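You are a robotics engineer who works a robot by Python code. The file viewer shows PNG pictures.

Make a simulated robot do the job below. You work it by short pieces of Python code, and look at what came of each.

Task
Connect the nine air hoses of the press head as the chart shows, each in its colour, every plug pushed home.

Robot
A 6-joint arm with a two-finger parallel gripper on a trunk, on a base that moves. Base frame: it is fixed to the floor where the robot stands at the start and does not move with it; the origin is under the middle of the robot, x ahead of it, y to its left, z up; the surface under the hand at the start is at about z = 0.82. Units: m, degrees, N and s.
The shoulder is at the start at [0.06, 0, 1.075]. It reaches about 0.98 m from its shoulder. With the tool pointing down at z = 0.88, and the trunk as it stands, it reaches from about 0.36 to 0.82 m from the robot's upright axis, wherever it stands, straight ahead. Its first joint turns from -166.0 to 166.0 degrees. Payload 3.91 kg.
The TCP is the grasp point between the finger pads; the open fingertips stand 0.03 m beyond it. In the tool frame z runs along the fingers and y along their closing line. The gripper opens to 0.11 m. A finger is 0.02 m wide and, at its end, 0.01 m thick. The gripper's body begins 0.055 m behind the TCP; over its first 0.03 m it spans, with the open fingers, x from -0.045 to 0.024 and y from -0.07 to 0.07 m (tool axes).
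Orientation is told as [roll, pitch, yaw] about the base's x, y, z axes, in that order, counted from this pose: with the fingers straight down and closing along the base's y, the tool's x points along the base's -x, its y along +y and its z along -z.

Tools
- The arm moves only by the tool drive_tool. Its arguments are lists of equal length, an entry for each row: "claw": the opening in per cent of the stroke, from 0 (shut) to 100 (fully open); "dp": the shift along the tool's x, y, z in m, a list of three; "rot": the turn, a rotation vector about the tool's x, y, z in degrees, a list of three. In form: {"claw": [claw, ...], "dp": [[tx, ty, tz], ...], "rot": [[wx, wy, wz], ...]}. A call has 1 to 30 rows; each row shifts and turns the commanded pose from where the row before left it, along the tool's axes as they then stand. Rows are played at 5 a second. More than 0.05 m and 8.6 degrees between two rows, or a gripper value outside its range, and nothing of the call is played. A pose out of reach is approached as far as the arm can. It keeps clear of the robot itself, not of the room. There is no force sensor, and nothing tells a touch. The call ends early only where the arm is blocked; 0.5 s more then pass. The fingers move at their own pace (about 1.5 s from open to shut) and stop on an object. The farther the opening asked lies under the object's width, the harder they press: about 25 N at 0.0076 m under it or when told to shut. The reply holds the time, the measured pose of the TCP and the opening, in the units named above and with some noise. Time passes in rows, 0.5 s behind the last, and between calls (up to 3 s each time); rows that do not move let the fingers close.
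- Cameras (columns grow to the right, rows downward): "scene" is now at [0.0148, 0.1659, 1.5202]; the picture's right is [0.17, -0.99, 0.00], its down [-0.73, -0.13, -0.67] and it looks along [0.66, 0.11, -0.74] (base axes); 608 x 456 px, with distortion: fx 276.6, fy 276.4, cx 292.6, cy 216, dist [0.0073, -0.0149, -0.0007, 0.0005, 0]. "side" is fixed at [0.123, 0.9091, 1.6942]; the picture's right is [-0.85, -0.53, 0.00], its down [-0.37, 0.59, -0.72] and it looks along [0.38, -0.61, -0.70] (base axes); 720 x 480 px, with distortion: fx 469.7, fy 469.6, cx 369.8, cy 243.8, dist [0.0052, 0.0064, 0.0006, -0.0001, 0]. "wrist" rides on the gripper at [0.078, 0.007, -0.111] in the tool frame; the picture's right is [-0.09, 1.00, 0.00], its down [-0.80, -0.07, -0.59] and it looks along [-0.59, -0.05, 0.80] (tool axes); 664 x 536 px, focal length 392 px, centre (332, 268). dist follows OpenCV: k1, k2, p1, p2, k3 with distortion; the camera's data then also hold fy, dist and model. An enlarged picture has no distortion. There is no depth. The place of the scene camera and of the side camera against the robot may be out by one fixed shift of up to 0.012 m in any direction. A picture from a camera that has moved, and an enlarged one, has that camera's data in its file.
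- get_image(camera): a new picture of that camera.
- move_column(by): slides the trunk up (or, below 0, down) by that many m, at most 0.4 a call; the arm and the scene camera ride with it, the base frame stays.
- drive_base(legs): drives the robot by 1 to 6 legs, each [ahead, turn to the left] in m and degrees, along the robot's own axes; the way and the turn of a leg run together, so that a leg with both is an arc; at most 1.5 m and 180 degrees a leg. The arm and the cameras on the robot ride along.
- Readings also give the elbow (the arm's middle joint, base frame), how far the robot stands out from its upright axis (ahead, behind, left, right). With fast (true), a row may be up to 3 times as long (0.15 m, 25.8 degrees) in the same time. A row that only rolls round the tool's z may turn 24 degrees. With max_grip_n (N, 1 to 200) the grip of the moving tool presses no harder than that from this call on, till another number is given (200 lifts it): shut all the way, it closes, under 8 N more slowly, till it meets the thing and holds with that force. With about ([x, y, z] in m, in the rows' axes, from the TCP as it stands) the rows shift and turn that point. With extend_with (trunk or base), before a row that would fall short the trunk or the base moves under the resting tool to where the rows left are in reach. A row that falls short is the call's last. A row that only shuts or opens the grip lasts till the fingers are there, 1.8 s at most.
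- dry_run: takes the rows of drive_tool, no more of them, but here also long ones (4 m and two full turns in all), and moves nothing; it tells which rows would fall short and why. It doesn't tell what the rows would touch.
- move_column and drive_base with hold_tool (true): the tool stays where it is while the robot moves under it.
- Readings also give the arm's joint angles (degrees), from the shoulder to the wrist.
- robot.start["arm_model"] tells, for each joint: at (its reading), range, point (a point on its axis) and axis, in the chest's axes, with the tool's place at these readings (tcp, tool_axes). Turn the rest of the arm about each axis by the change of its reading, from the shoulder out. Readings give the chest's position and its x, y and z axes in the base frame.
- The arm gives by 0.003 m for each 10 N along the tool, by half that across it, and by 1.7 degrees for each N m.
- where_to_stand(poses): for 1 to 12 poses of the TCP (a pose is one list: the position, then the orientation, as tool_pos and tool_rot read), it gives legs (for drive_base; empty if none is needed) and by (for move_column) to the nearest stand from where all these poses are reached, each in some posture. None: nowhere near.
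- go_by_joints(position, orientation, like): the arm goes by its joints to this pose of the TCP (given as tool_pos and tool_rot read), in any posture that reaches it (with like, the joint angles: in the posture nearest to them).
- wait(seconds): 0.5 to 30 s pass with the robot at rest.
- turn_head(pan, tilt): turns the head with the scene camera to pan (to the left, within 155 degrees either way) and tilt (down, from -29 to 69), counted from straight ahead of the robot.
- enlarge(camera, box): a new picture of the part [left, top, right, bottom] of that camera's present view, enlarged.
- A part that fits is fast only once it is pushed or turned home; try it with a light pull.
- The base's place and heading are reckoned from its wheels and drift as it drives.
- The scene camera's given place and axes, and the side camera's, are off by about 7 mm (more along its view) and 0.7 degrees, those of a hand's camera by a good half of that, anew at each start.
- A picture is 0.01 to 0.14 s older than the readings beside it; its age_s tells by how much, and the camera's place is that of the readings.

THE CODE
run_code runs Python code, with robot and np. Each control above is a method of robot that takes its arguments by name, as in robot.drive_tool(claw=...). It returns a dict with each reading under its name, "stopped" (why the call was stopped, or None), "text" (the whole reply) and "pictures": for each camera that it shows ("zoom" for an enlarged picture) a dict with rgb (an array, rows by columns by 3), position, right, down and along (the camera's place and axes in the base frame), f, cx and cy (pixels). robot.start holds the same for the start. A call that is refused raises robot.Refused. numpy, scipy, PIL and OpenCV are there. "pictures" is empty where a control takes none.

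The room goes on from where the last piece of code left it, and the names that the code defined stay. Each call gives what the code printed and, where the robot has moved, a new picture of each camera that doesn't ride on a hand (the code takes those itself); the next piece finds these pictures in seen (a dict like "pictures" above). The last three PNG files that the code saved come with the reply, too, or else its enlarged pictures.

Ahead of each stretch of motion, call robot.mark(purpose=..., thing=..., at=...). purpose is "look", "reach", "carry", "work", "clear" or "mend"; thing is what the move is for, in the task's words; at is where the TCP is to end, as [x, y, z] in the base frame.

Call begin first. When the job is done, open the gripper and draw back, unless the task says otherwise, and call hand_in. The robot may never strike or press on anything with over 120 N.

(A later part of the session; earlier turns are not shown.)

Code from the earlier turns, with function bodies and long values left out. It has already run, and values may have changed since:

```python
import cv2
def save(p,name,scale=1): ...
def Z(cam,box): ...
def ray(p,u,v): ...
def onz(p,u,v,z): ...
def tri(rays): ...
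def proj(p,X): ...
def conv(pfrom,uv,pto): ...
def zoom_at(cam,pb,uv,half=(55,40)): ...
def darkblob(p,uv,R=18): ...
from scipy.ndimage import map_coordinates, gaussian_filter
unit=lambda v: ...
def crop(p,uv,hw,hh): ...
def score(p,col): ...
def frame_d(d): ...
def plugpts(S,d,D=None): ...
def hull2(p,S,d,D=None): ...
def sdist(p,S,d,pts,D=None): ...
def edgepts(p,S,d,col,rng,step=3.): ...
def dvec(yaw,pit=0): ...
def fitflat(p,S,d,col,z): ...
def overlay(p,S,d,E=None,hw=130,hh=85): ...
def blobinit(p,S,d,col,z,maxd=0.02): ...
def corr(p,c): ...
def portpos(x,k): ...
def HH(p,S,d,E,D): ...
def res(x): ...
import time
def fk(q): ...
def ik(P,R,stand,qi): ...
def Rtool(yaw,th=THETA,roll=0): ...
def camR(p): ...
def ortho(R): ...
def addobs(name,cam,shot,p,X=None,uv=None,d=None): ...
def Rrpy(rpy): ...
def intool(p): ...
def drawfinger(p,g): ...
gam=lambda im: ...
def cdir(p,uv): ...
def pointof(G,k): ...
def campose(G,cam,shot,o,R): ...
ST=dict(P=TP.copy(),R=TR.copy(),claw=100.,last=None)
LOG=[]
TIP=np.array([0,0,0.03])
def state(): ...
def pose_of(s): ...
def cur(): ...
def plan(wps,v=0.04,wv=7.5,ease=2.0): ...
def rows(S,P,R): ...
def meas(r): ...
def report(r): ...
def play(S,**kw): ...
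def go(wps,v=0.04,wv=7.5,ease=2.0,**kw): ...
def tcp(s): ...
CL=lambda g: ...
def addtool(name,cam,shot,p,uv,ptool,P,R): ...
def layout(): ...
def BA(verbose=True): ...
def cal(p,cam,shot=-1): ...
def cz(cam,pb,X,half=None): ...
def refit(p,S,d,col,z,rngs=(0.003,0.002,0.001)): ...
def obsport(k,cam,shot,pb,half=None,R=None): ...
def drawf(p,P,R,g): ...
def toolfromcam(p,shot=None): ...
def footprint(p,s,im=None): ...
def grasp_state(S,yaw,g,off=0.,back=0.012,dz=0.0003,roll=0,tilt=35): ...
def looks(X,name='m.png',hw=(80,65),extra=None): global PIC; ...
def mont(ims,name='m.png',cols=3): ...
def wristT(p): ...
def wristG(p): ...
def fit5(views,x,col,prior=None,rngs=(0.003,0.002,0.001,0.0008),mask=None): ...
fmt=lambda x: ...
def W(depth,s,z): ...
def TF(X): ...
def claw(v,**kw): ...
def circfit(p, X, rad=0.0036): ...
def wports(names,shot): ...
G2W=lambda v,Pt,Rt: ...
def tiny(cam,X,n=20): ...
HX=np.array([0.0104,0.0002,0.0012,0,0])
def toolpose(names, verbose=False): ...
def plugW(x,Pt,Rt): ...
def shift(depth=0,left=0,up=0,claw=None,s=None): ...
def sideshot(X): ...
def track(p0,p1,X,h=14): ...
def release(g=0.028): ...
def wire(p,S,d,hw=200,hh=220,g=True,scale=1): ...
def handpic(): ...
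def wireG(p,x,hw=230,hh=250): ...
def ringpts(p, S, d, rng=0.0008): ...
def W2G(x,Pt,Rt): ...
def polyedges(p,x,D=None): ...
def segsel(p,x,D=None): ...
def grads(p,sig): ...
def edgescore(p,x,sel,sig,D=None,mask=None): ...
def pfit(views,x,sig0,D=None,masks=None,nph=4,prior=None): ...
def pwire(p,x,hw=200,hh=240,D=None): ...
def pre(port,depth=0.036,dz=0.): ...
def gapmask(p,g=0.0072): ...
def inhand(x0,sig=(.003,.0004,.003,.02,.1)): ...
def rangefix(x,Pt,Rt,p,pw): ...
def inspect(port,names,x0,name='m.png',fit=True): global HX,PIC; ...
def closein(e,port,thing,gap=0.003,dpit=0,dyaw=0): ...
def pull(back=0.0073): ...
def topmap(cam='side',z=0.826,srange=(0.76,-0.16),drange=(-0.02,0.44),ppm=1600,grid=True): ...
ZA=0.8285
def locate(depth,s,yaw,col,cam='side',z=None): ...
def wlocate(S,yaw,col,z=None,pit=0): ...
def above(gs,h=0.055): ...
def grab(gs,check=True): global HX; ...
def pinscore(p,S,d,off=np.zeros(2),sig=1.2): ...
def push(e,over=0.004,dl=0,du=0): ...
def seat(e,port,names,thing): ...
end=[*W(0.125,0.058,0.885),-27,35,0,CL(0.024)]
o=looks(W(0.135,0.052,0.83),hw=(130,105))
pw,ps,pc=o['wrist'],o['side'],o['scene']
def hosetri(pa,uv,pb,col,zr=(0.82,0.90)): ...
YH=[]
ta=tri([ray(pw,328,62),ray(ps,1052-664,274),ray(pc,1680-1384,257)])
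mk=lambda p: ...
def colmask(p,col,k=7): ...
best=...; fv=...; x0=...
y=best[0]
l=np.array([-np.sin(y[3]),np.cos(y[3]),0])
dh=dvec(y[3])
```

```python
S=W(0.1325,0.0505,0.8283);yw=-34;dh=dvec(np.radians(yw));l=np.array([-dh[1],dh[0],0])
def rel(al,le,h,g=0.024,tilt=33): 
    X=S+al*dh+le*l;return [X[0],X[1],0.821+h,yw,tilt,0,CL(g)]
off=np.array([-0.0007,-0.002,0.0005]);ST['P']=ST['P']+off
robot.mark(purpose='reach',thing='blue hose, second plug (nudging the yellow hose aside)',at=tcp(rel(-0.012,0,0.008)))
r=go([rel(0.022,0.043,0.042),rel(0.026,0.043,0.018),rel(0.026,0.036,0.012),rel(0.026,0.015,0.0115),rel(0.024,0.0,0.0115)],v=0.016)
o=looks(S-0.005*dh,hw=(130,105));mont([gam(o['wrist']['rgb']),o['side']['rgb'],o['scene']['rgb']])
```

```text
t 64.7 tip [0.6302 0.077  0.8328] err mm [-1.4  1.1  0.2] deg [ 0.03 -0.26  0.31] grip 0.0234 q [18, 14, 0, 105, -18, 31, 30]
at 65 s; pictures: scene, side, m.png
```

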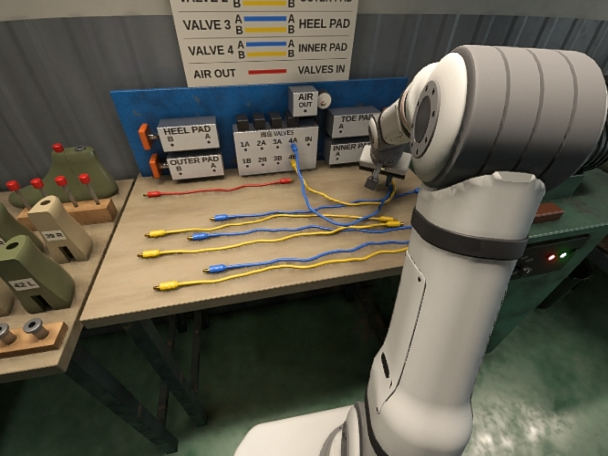

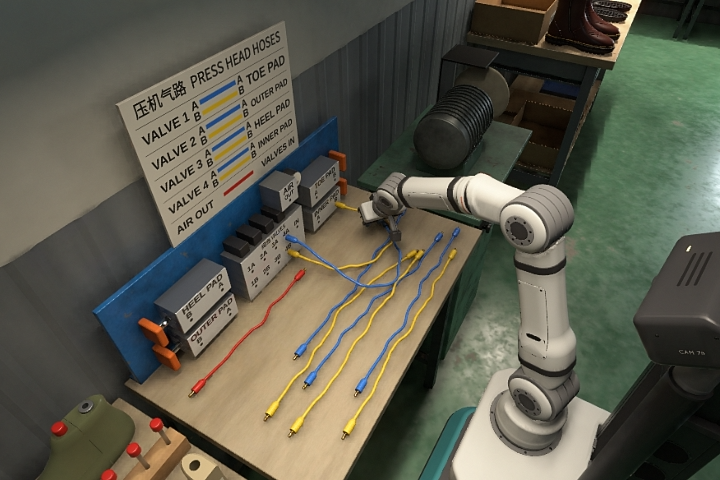

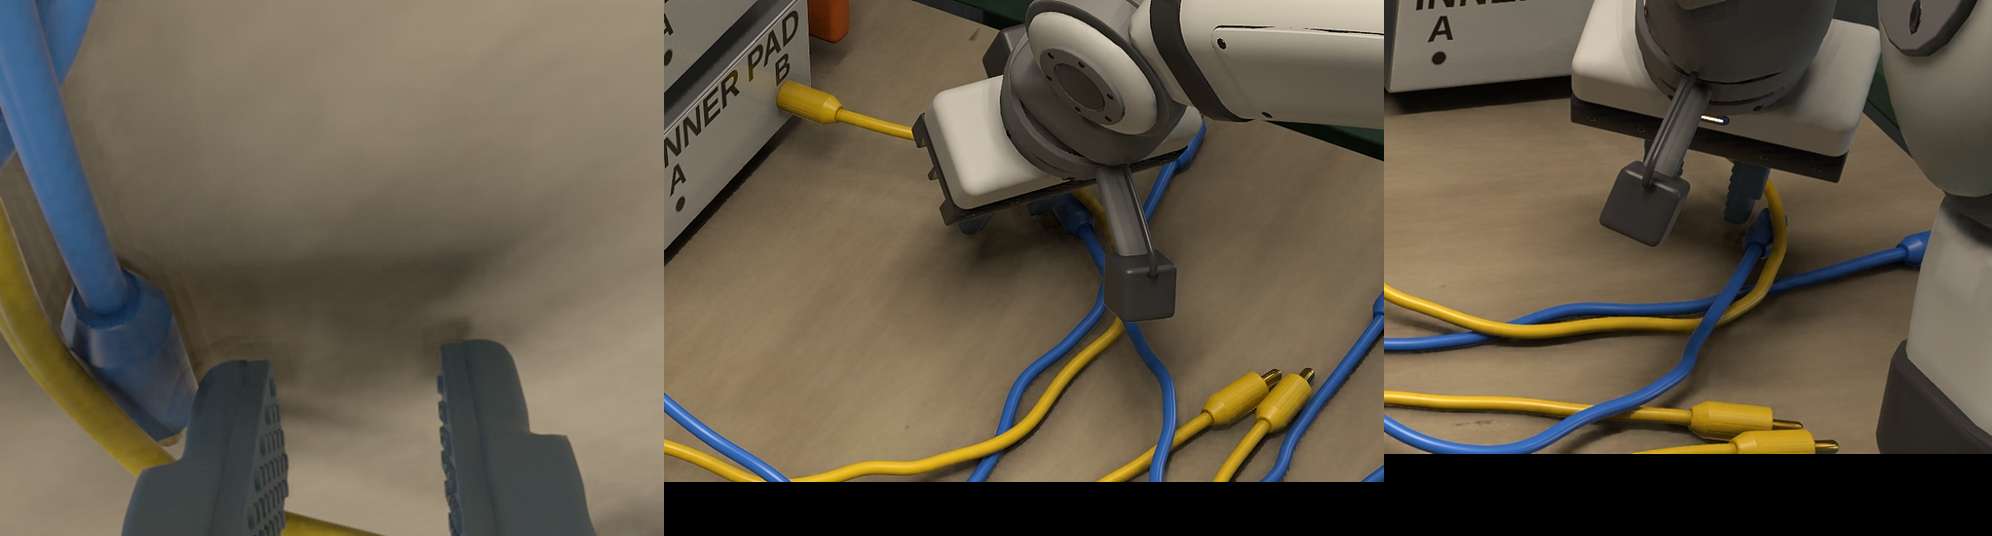

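```python
pw,ps,pc=o['wrist'],o['side'],o['scene']
for uv in [(1740-1384,272),(1720-1384,305),(1700-1384,338),(1688-1384,362),(1665-1384,388),(1620-1384,408),(1560-1384,436)]:
    zs=np.arange(0.82,0.87,0.0003);X=np.array([onz(pc,*uv,z) for z in zs]);q=proj(ps,X)
    dt=cv2.distanceTransform((score(ps,'B')>0.5).astype(np.uint8),cv2.DIST_L2,5);v=map_coordinates(gaussian_filter(dt,1),q.T[::-1],order=1)
    pk=[i for i in range(1,len(v)-1) if v[i]>2 and v[i]>=v[i-1] and v[i]>v[i+1]]
    print(uv,[TF(X[i]) for i in pk])
mont([topmap(srange=(0.32,-0.1),drange=(0.0,0.38),ppm=2000),topmap('scene',srange=(0.32,-0.1),drange=(0.0,0.38),ppm=2000)])
```

```text
(356, 272) [array([0.1726, 0.0485, 0.8308])]
(336, 305) []
(316, 338) [array([0.2124, 0.0867, 0.8299])]
(304, 362) [array([0.2289, 0.1005, 0.832 ])]
(281, 388) [array([0.2403, 0.1155, 0.8299])]
(236, 408) [array([0.2488, 0.1387, 0.8302])]
(176, 436) []
at 65 s; pictures: m.png
```

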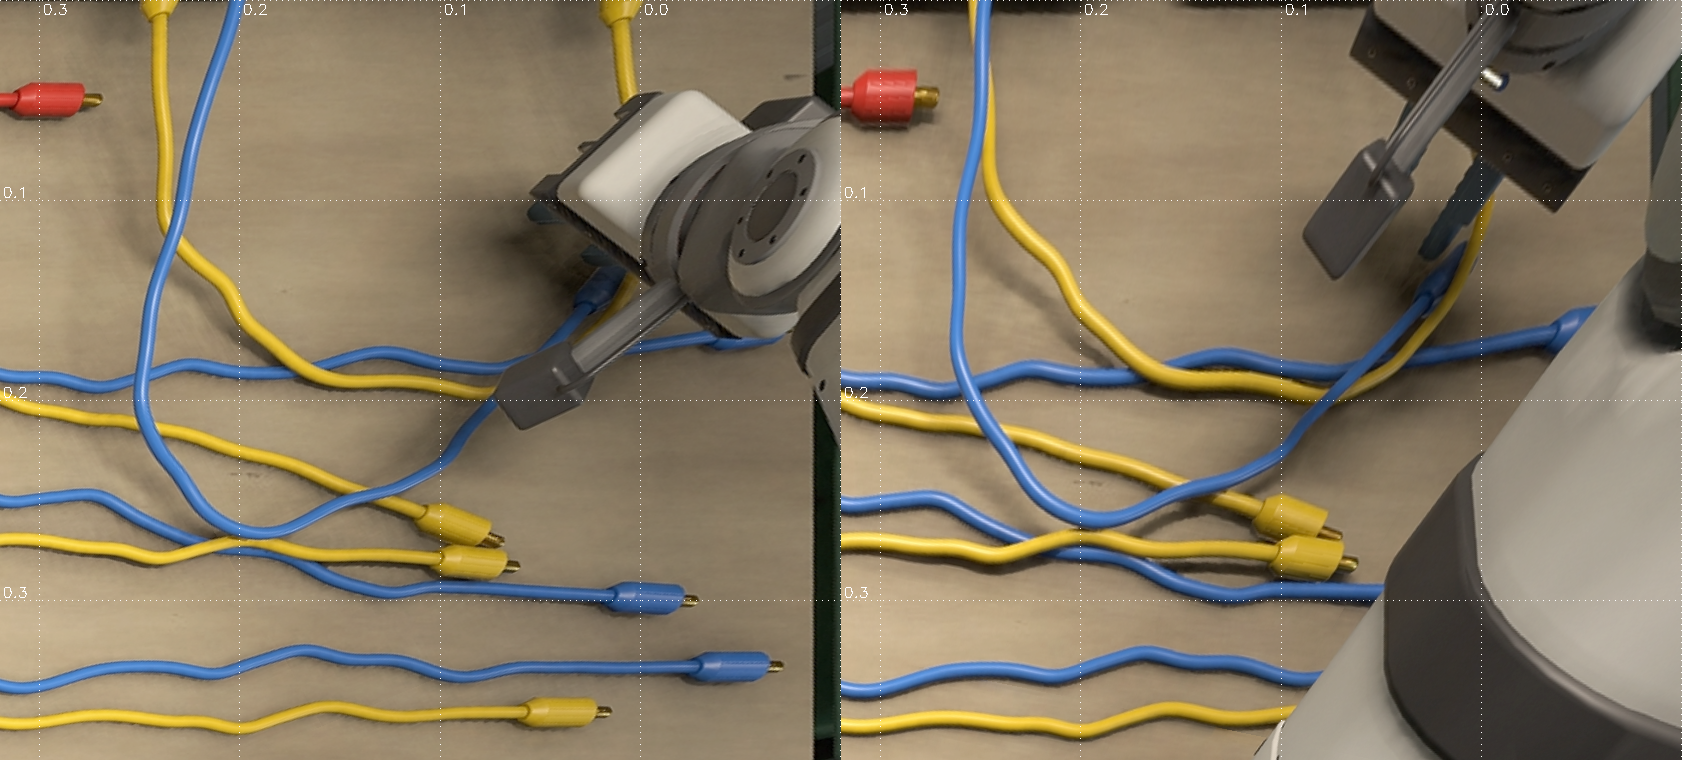

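```python
end=[*W(0.224,0.096,0.878),-38,35,0,CL(0.02)]
robot.mark(purpose='mend',thing='blue hose, to lift its plug out from under the yellow hose',at=tcp([*W(0.224,0.096,0.829),-38,35,0]))
r=go([rel(0.024,0.014,0.022),rel(0.015,0.024,0.05),end],v=0.03)
o=looks(W(0.205,0.085,0.83),hw=(130,105))
mont([gam(PIC['wrist']['rgb'][:340]),o['side']['rgb'],o['scene']['rgb'],topmap(srange=(0.32,-0.1),drange=(0.0,0.38),ppm=1500),topmap('scene',srange=(0.32,-0.1),drange=(0.0,0.38),ppm=1500)])
```

```text
t 66.8 tip [0.5162 0.1312 0.8796] err mm [-1.2  2.3  1.5] deg [-0.12 -0.16  0.1 ] grip 0.0206 q [13, -6, 0, 121, -26, 36, 43]
at 67 s; pictures: scene, side, m.png
```

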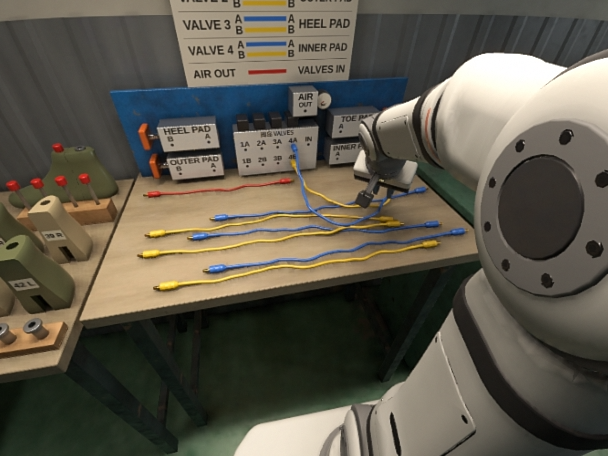

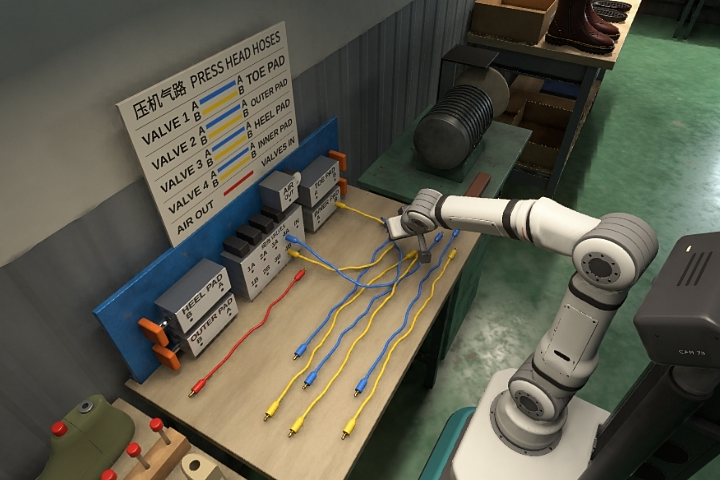

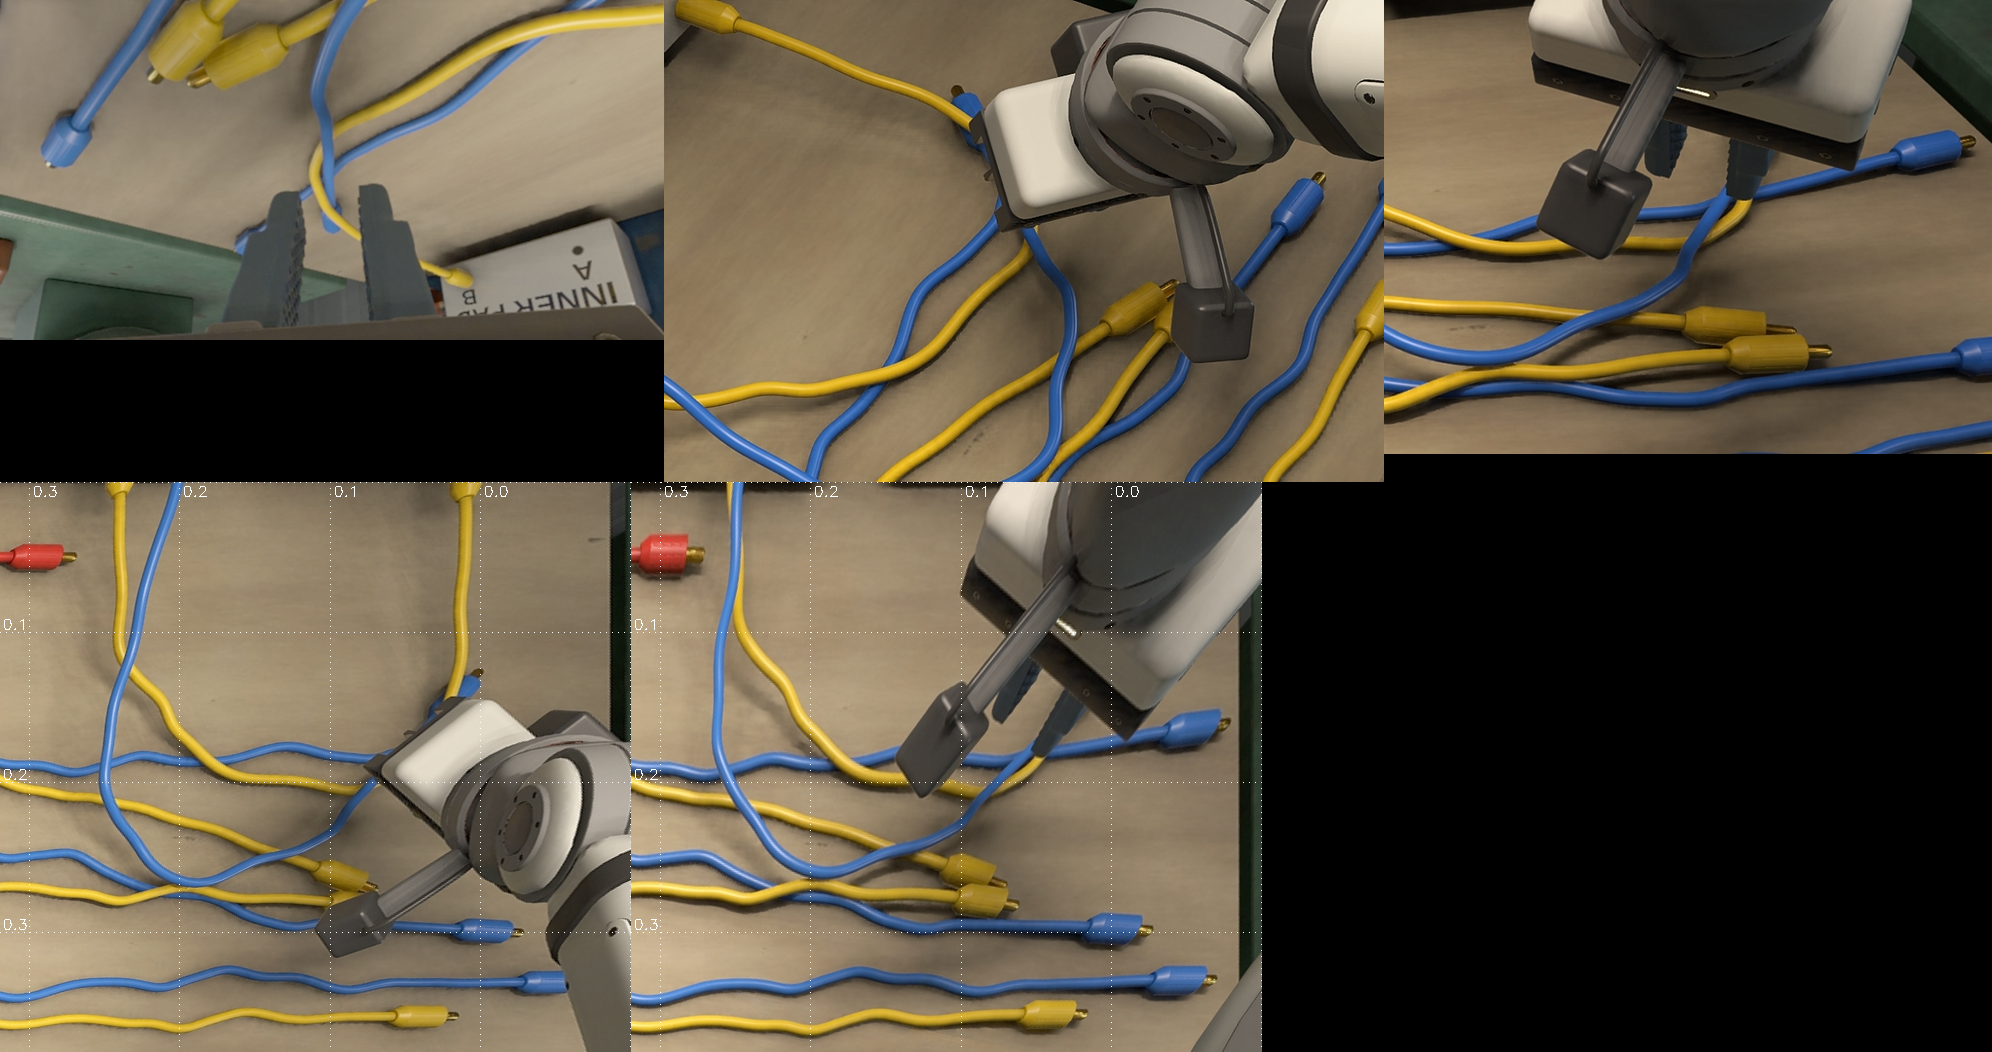

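```python
wc=cal(PIC['wrist'],'wrist');sB=score(wc,'B');pts=[]
for v in (50,65,80,95,110,125):
    row=sB[v,300:350]>0.5;u=300+np.nonzero(row)[0].mean();X=onz(wc,u,v,0.8305);pts.append(X);print(v,TF(X))
c=pts[3]*0.5+pts[2]*0.5;dd=pts[4]-pts[1];yw=np.degrees(np.arctan2(dd[1],dd[0]));print(TF(c),yw)
gs=np.array([c[0],c[1],0.8288,yw,35,0,CL(0.016)])
p=cz('wrist',PIC['wrist'],c,(130,105));save(footprint(p,gs),'f.png')
```

```text
50 [0.2433 0.1214 0.8305]
65 [0.2403 0.1152 0.8305]
80 [0.2366 0.1089 0.8305]
95 [0.2317 0.1026 0.8305]
110 [0.2247 0.0971 0.8305]
125 [0.2166 0.0912 0.8305]
[0.2341 0.1058 0.8305] -45.74782251641306
at 67 s; pictures: f.png
```

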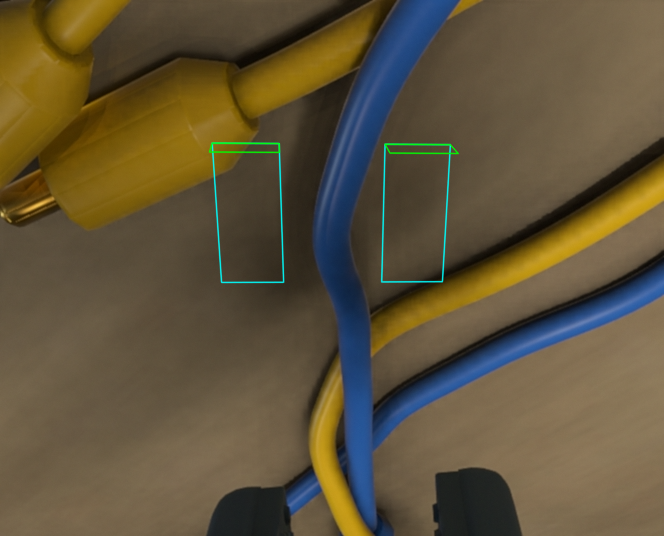

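```python
c=0.75*pts[4]+0.25*pts[3];yw=-36
gs=np.array([c[0],c[1],0.8288,yw,35,0,CL(0.016)]);ST['P']=ST['P']+np.array([-0.0006,0.001,0.0])
r=go([above(gs,0.02),gs],v=0.025,ease=1.5)
claw(CL(0.002))
dh=dvec(np.radians(yw));g=CL(0.002)
a1=c-0.02*dh+[0,0,0.012];a2=c-0.04*dh+[0,0,0.035]
r=go([[*a1,yw,35,0,g],[*a2,yw-5,38,0,g],[*W(0.245,0.108,0.895),-62,42,0,g]],v=0.022)
o=looks(W(0.2,0.03,0.86),hw=(130,105))
mont([gam(PIC['wrist']['rgb'][:340]),Z('side',[300,170,480,300])['rgb'],Z('scene',[290,130,470,260])['rgb']])
```

```text
t 68.0 tip [0.5149 0.1296 0.8292] err mm [ 0.2 -1.5  0.3] deg [-0.19  0.02 -0.31] grip 0.0158 q [14, -3, 0, 127, -30, 27, 47]  
t 68.8 tip [0.515  0.1315 0.8304] err mm [0.3 0.4 1.5] deg [-0.19  0.02 -0.31] grip 0.0053 q [14, -3, 0, 126, -30, 28, 47]  
t 70.8 tip [0.4972 0.1397 0.8959] err mm [1.6 0.2 0.8] deg [-0.28  0.1   0.1 ] grip 0.0053 q [2, -5, 0, 120, -48, 52, 87]
at 71 s; pictures: scene, side, m.png
```

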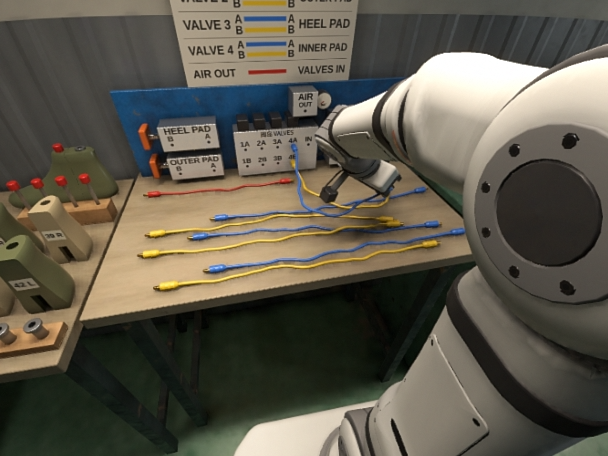

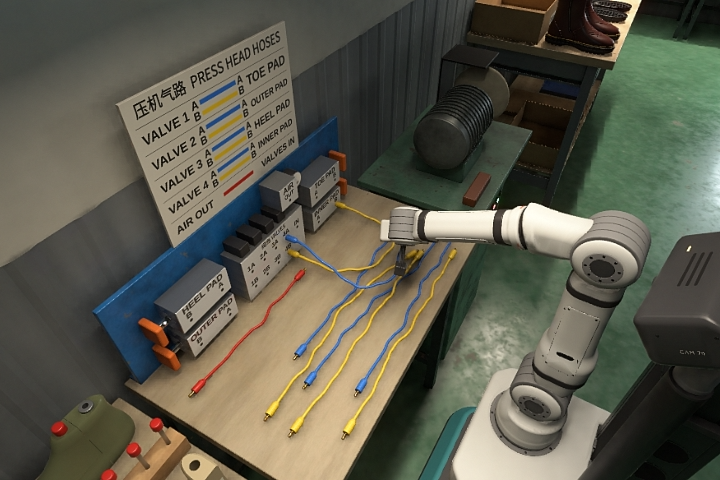

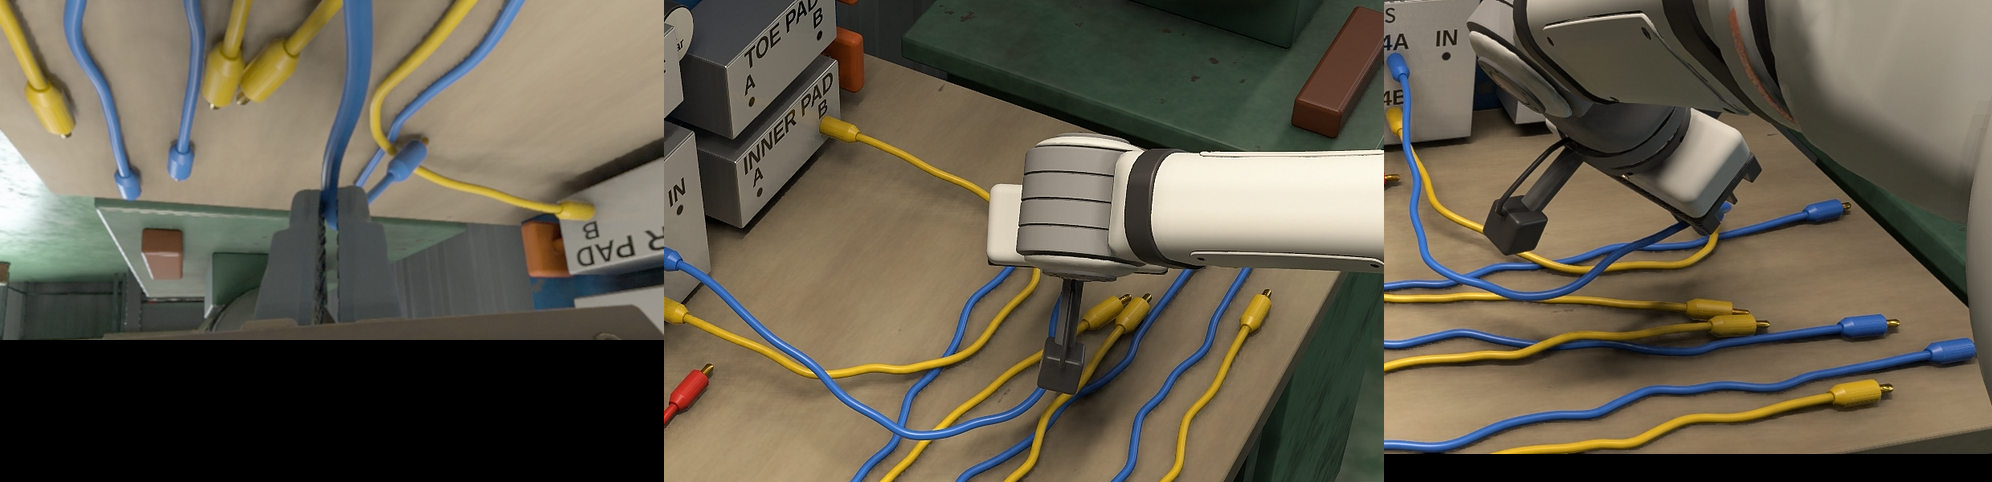

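```python
r=go([[*W(0.24,0.10,0.922),-70,45,0,g],[*W(0.238,0.06,0.928),-88,45,0,g]],v=0.022)
o=looks(W(0.2,0.03,0.86),hw=(130,105))
mont([gam(PIC['wrist']['rgb'][:340]),Z('side',[300,170,480,300])['rgb'],Z('scene',[290,130,470,260])['rgb']])
```

```text
t 72.6 tip [0.5083 0.0903 0.9286] err mm [ 2.7 -1.8  0.6] deg [-0.1   0.07 -0.07] grip 0.0053 q [5, 5, 0, 105, -48, 72, 101]
at 73 s; pictures: scene, side, m.png
```

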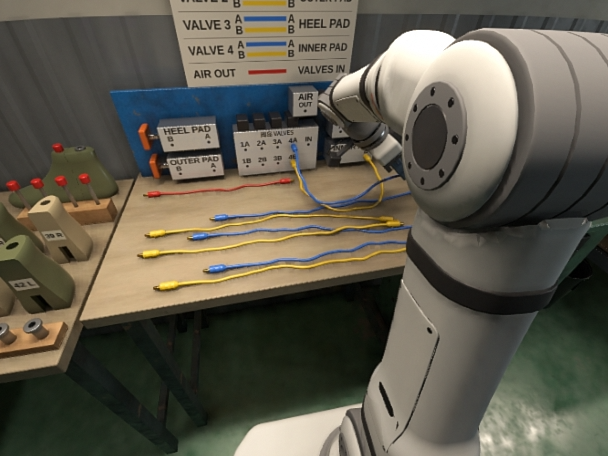

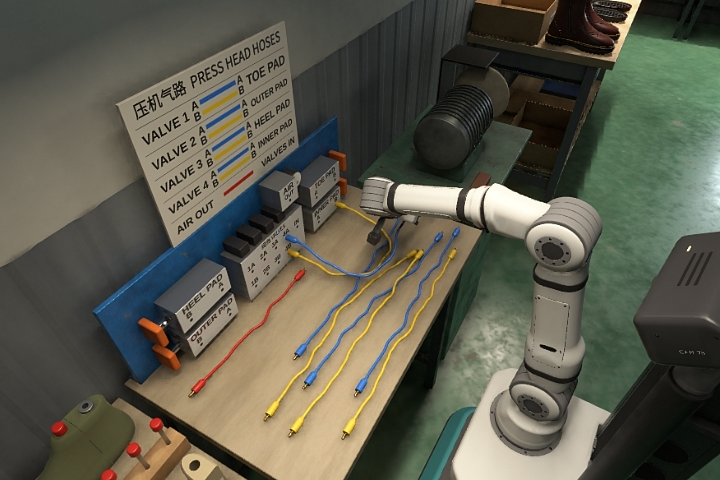

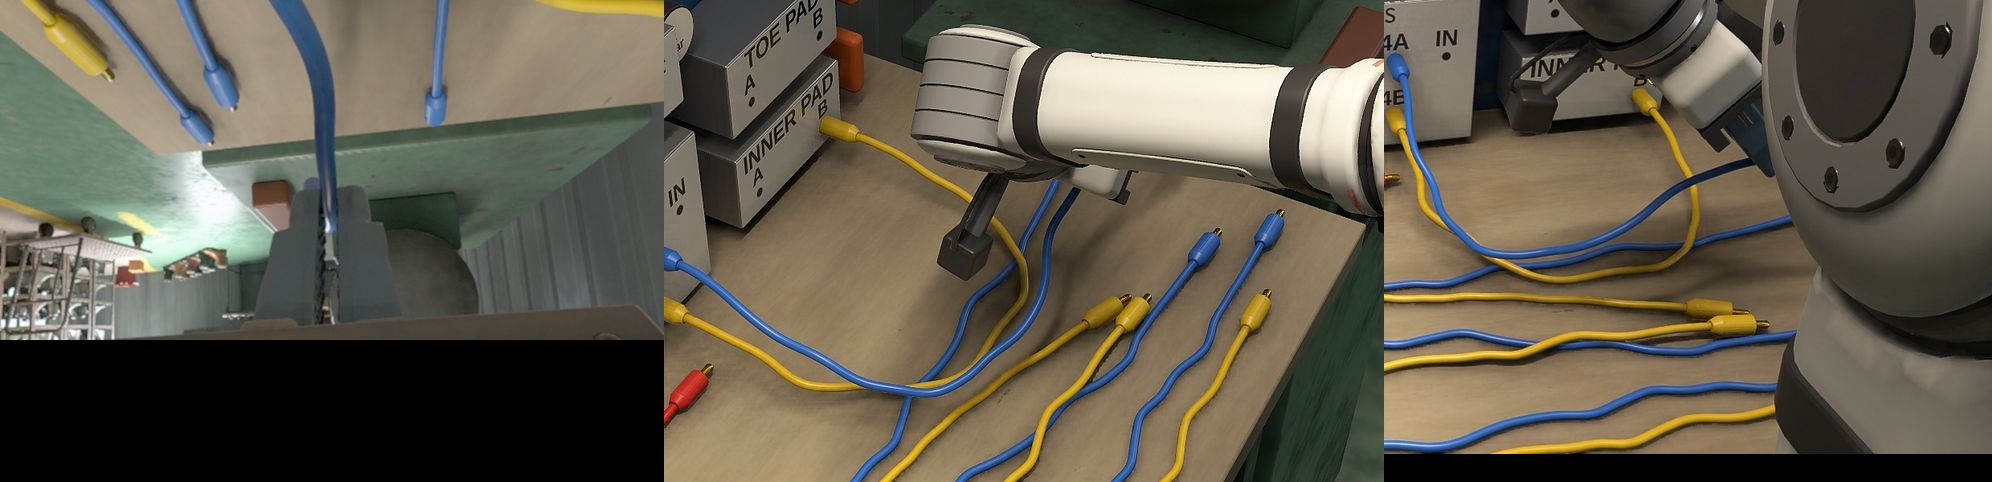

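```python
dn=[*W(0.226,0.085,0.833),-86,35,0,g]
robot.mark(purpose='mend',thing='blue hose, laying its plug clear',at=tcp(dn))
r=go([[*W(0.23,0.07,0.87),-87,38,0,g],dn],v=0.025)
s=cur();s[6]=CL(0.018);play([s,s])
end=[*W(0.228,-0.028,0.884),-86,35,0,CL(0.026)]
robot.mark(purpose='reach',thing='blue hose, second plug',at=tcp([*W(0.228,-0.028,0.8285),-86,35,0]))
r=go([above(s,0.03),end],v=0.035)
o=looks(W(0.228,-0.03,0.83),hw=(130,105))
mont([gam(PIC['wrist']['rgb'][:340]),Z('side',[300,170,480,300])['rgb']])
```

```text
t 75.2 tip [0.5178 0.1205 0.8331] err mm [1.8 2.8 0. ] deg [-0.29 -0.1  -0.24] grip 0.0053 q [6, 9, 0, 111, -41, 61, 103]  
t 76.2 tip [0.518  0.1202 0.8329] err mm [ 2.   2.6 -0.3] deg [-0.49 -0.2  -0.18] grip 0.0182 q [6, 9, 0, 111, -41, 61, 103]  
t 78.0 tip [0.5233 0.0055 0.8843] err mm [2.2 0.7 0.2] deg [-0.2  -0.01 -0.2 ] grip 0.0257 q [19, 10, 0, 101, -38, 60, 86]
at 78 s; pictures: scene, side, m.png
```

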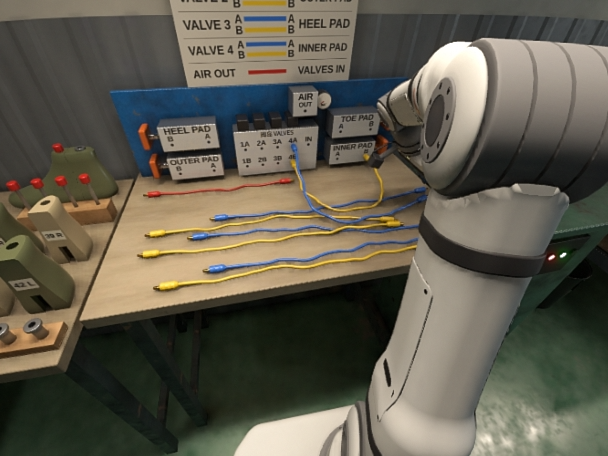

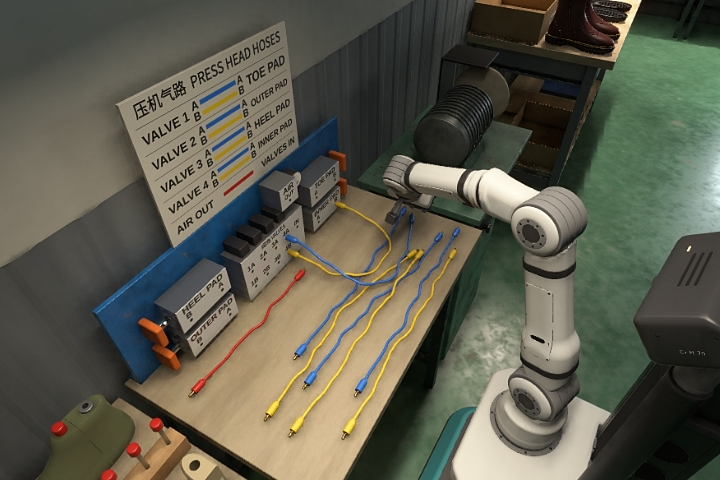

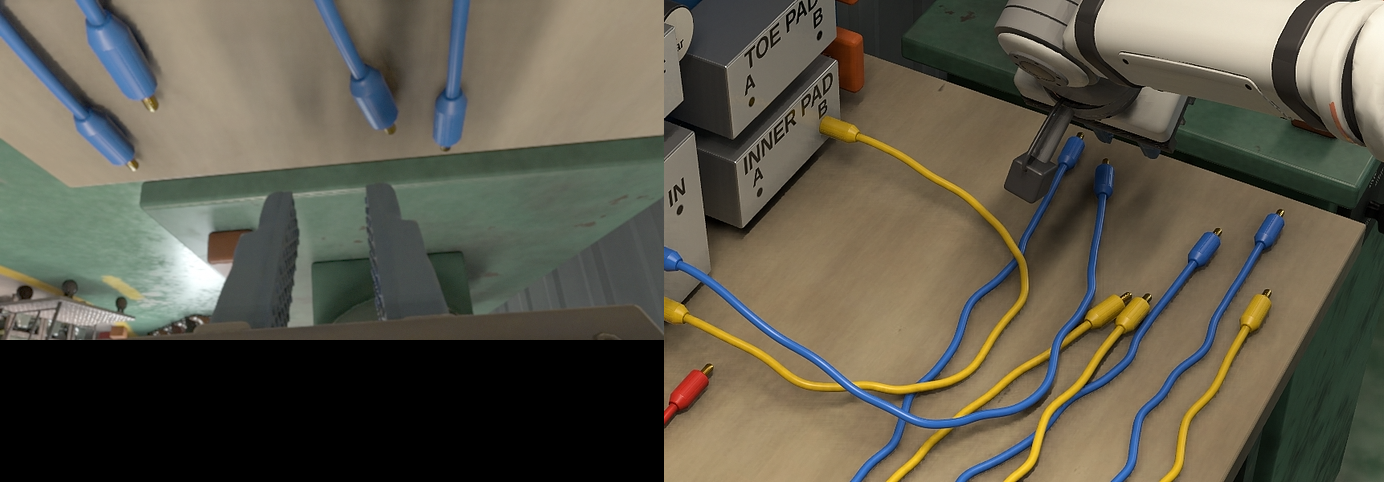

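```python
wc=cal(PIC['wrist'],'wrist');C=onz(wc,376,103,ZA);Tl=onz(wc,360,72,ZA);dd=unit(C-Tl);yw=np.degrees(np.arctan2(dd[1],dd[0]));print(TF(C),yw)
t=TF(C);S,yw,p,f=locate(t[0],t[1],yw,'B')
S,yw,p,ov2=wlocate(S,yw,'B');gs=grasp_state(S,yw,0.024,back=0.0125,dz=0)
mont([footprint(p,gs),ov2])
```

```text
[ 0.2012 -0.0348  0.8285] -65.76020662910511
located [ 0.199  -0.0446  0.8285] -65.1
wrist: moved by [ 1.7  0.4 -0.3] yaw -65.0 -2.23 | free fit z 0.8274 pitch 0.0 -2.25
hand-cmd [4.1 2.1 0.7]
at 78 s; pictures: m.png
```

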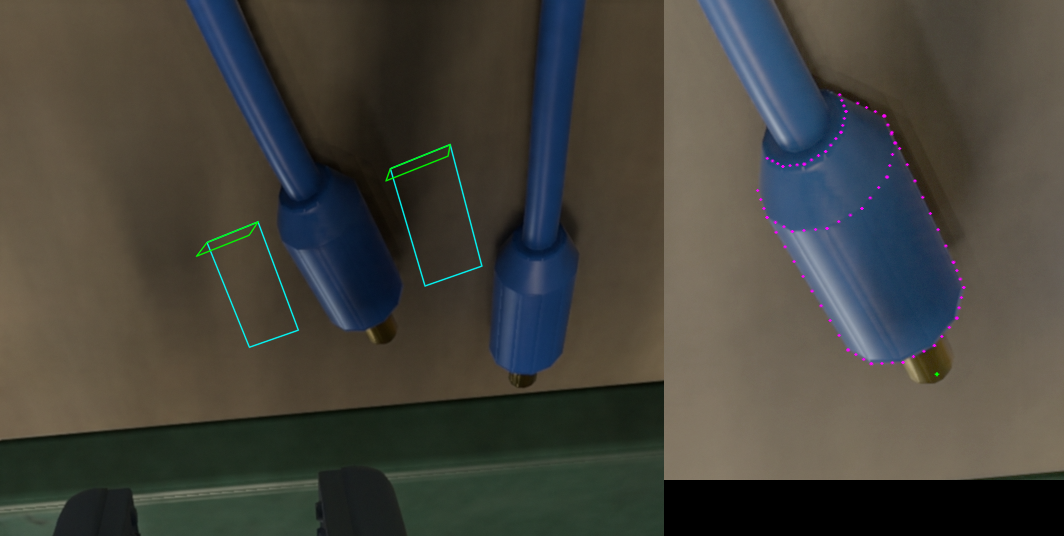

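```python
def recenter(n=3):
    e=np.mean([l_[1] for l_ in LOG[-n:]],0);ST['P']=ST['P']+e
    for i in range(1,n+1): LOG[-i]=(LOG[-i][0],LOG[-i][1]-e,LOG[-i][2])
    return e
def aimed(gs):
    pb=robot.get_image(camera='wrist')['pictures']['wrist'];Pt,Rt=toolfromcam(pb);hc=Pt+Rt@TIP-state();g_=np.array(gs,float);g_[:2]-=hc[:2];print('aim offset',np.round(hc*1000,1));return g_
recenter();gs=aimed(gs)
im=grab(gs)
robot.mark(purpose='carry',thing='blue hose plug to inner pad A',at=tcp(pre('IA')))
t=TF(state())
r=go([[*W(t[0],t[1]+0.003,0.865),yw,35,0,0],[*W(0.175,0.03,0.915),-38,35,0,0],[*W(0.125,0.11,0.90),-5,35,0,0],pre('IA',0.075,0.006),pre('IA',0.055),pre('IA',0.035)],v=0.03)
Pt,Rt,e,pw=inspect('IA',['IA','TA','IN','TB'],HX)
```

```text
aim offset [2.1 0.1 0.7]
t 79.5 tip [0.5444 0.0013 0.8274] err mm [-1.  -0.3 -0.9] deg [-0.38  0.09  0.01] grip 0.0242 q [23, 11, 0, 110, -40, 39, 71]  
t 80.3 tip [ 0.5446 -0.0008  0.8288] err mm [-0.8 -2.4  0.5] deg [-0.38  0.1  -0.09] grip 0.0137 q [23, 11, 0, 110, -39, 39, 70]  
in hand [12.5  0.1 -1.1  2.1  2.8] -0.87
t 84.0 tip [0.7037 0.1735 0.8539] err mm [-0.1 -1.  -0.6] deg [-0.25  0.08 -0.4 ] grip 0.0137 q [15, 18, 0, 96, 17, 34, -28]  
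in hand [14.4 -0.  -2.1  2.3  1.5] -1.13
ports ['IA'] shift [0.18 1.3  0.7 ] cost 2.1
side view: score 0.52 range -2.6 mm, across +0.25 mm [12.   0.1 -1.   2.3  1.5]
pin tip depth,left,up mm [ 9.4 -0.2 -1.1] shoulder [22.4 -0.6 -1.4] yaw,pitch [1.9 1.5] hand-cmd [-0.6 -0.6 -0.4]
at 84 s; pictures: scene, side, m.png
```

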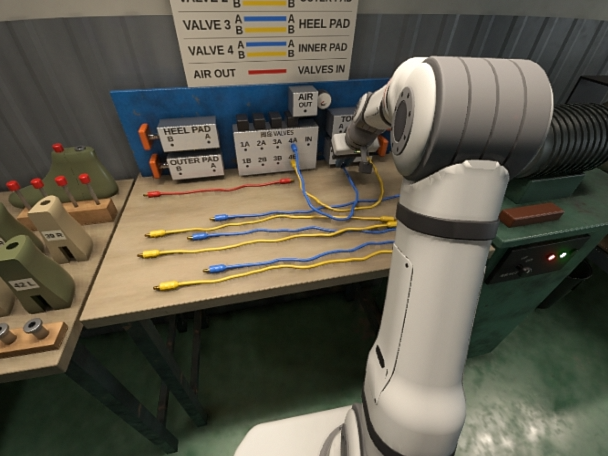

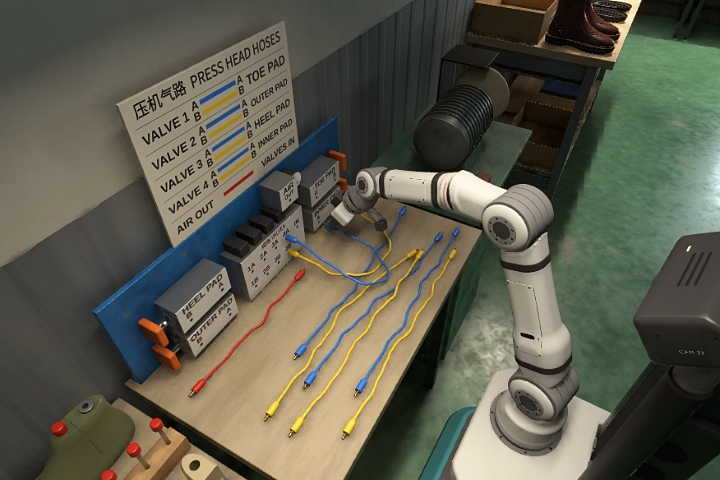

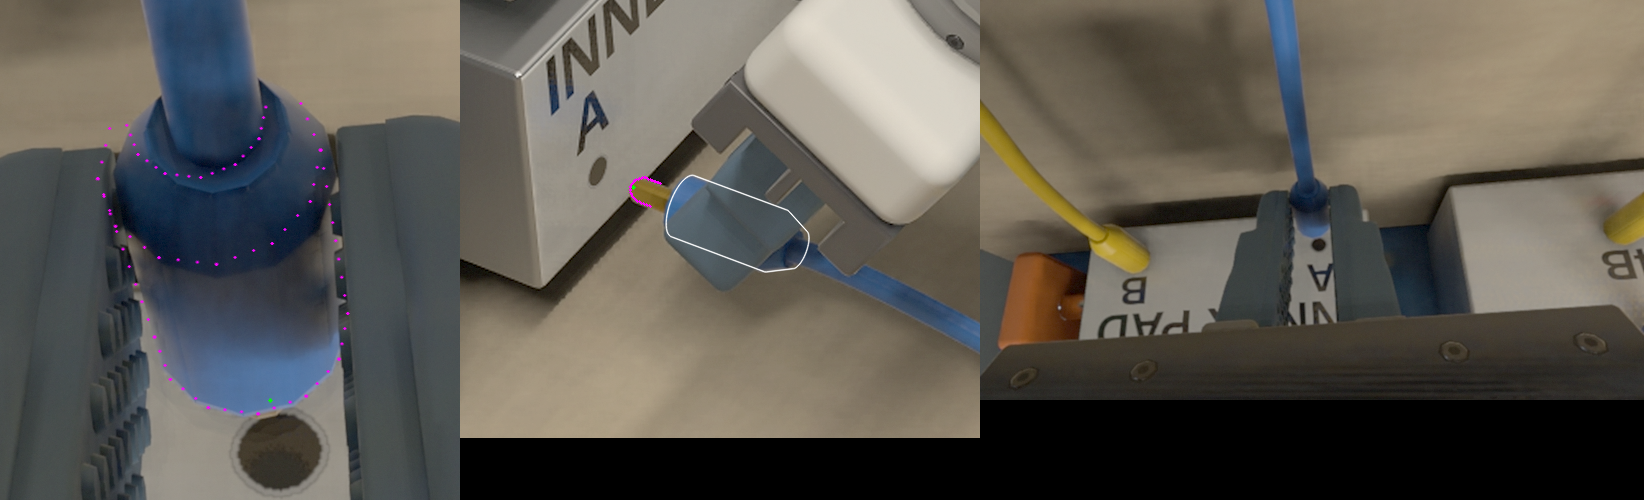

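```python
def inhand(x0,sig=None):
    pw=handpic();m=gapmask(pw);x0=np.array(x0[:5],float);x0[1]=0.00015;x0[3]=np.radians(0.4);C=[]
    for dz in np.arange(-0.004,0.0041,0.0003):
        for pit in np.radians(np.arange(-9,9.1,1.0)):
            y=np.r_[x0,0.];y[2]+=dz;y[4]=pit;C.append((edgescore(pw,y,segsel(pw,y),3.0,None,m),y))
    C.sort(key=lambda c:-c[0]);best=None;tried=[]
    for sc_,y in C:
        if any(abs(y[2]-t[2])<0.0007 and abs(y[4]-t[4])<0.04 for t in tried): continue
        tried.append(y);z,fv=pfit([pw],y,[.001,.0001,.003,.004,.15],masks=[m],nph=2)
        if best is None or fv<best[1]: best=(z,fv)
        if len(tried)==2: break
    print('in hand',fmt(best[0]),round(best[1],2));return best[0],pw
t0=time.time();Pt,Rt,e,pw=inspect('IA',['IA'],np.array([0.0125,0,-0.001,0,0]));print(time.time()-t0)
```

```text
in hand [13.3  0.2 -1.7  0.2 -0.9] -1.04
ports ['IA'] shift [0.18 1.3  0.7 ] cost 2.1
side view: score 0.53 range -1.1 mm, across +0.50 mm [12.3  0.3 -1.2  0.2 -0.9]
pin tip depth,left,up mm [ 9.1 -0.4 -1.8] shoulder [22.1 -0.4 -1.6] yaw,pitch [-0.1 -0.9] hand-cmd [-0.6 -0.6 -0.4]
9.834964990615845
at 84 s; pictures: m.png
```

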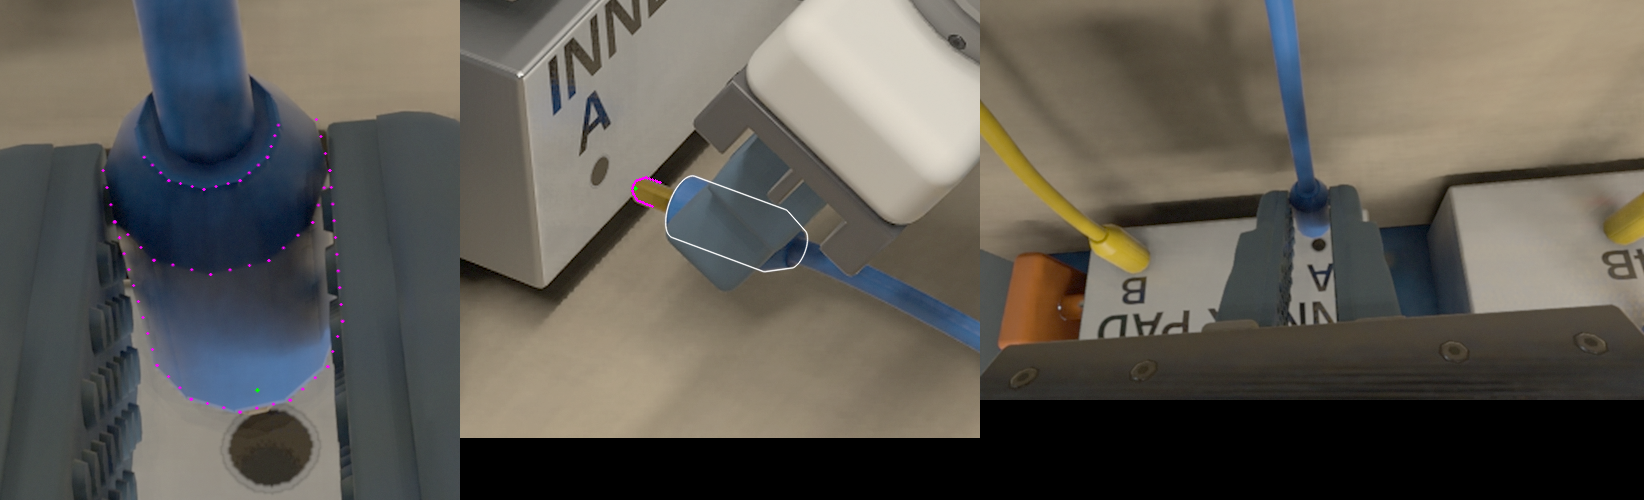

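```python
ok,e=seat(e,'IA',['IA'],'push blue plug into inner pad A')
save(topmap(ppm=1400),'top.png')
```

```text
t 84.8 tip [0.7099 0.1721 0.8554] err mm [ 0.6 -3.2 -0.9] deg [-0.25  0.08 -0.4 ] grip 0.0137 q [15, 19, 0, 94, 16, 34, -27]  
in hand [13.1  0.2 -1.5  0.1 -0.7] -1.08
ports ['IA'] shift [0.02 0.78 0.07] cost 0.7
side view: score 0.78 range -2.3 mm, across -0.25 mm [11.   0.3 -0.5  0.1 -0.7]
pin tip depth,left,up mm [ 3.4 -0.2  0.8] shoulder [16.4 -0.1  1. ] yaw,pitch [-0.2 -0.7] hand-cmd [-1.9 -0.8 -0.3]
t 86.5 tip [0.7279 0.1754 0.8551] err mm [-1.5 -1.4 -0.2] deg [-0.3   0.88 -0.19] grip 0.0137 q [14, 21, 0, 90, 15, 36, -26]  
ports [] shift [0. 0. 0.] cost 0.0
pin tip depth,left,up mm [-11.8  -0.5   0.4] shoulder [ 1.2 -0.5  0.8] yaw,pitch [-0.  -1.6] hand-cmd [ 3.3 -1.4  0.4]
t 87.2 tip [0.7268 0.1751 0.8559] err mm [ 4.1 -1.1  0.3] deg [-0.31 -0.32 -0.35] grip 0.0137 q [14, 20, 0, 92, 16, 34, -27]  
pull: hand came back 1.1 mm
at 87 s; pictures: scene, side, m1.png, m2.png, top.png
```

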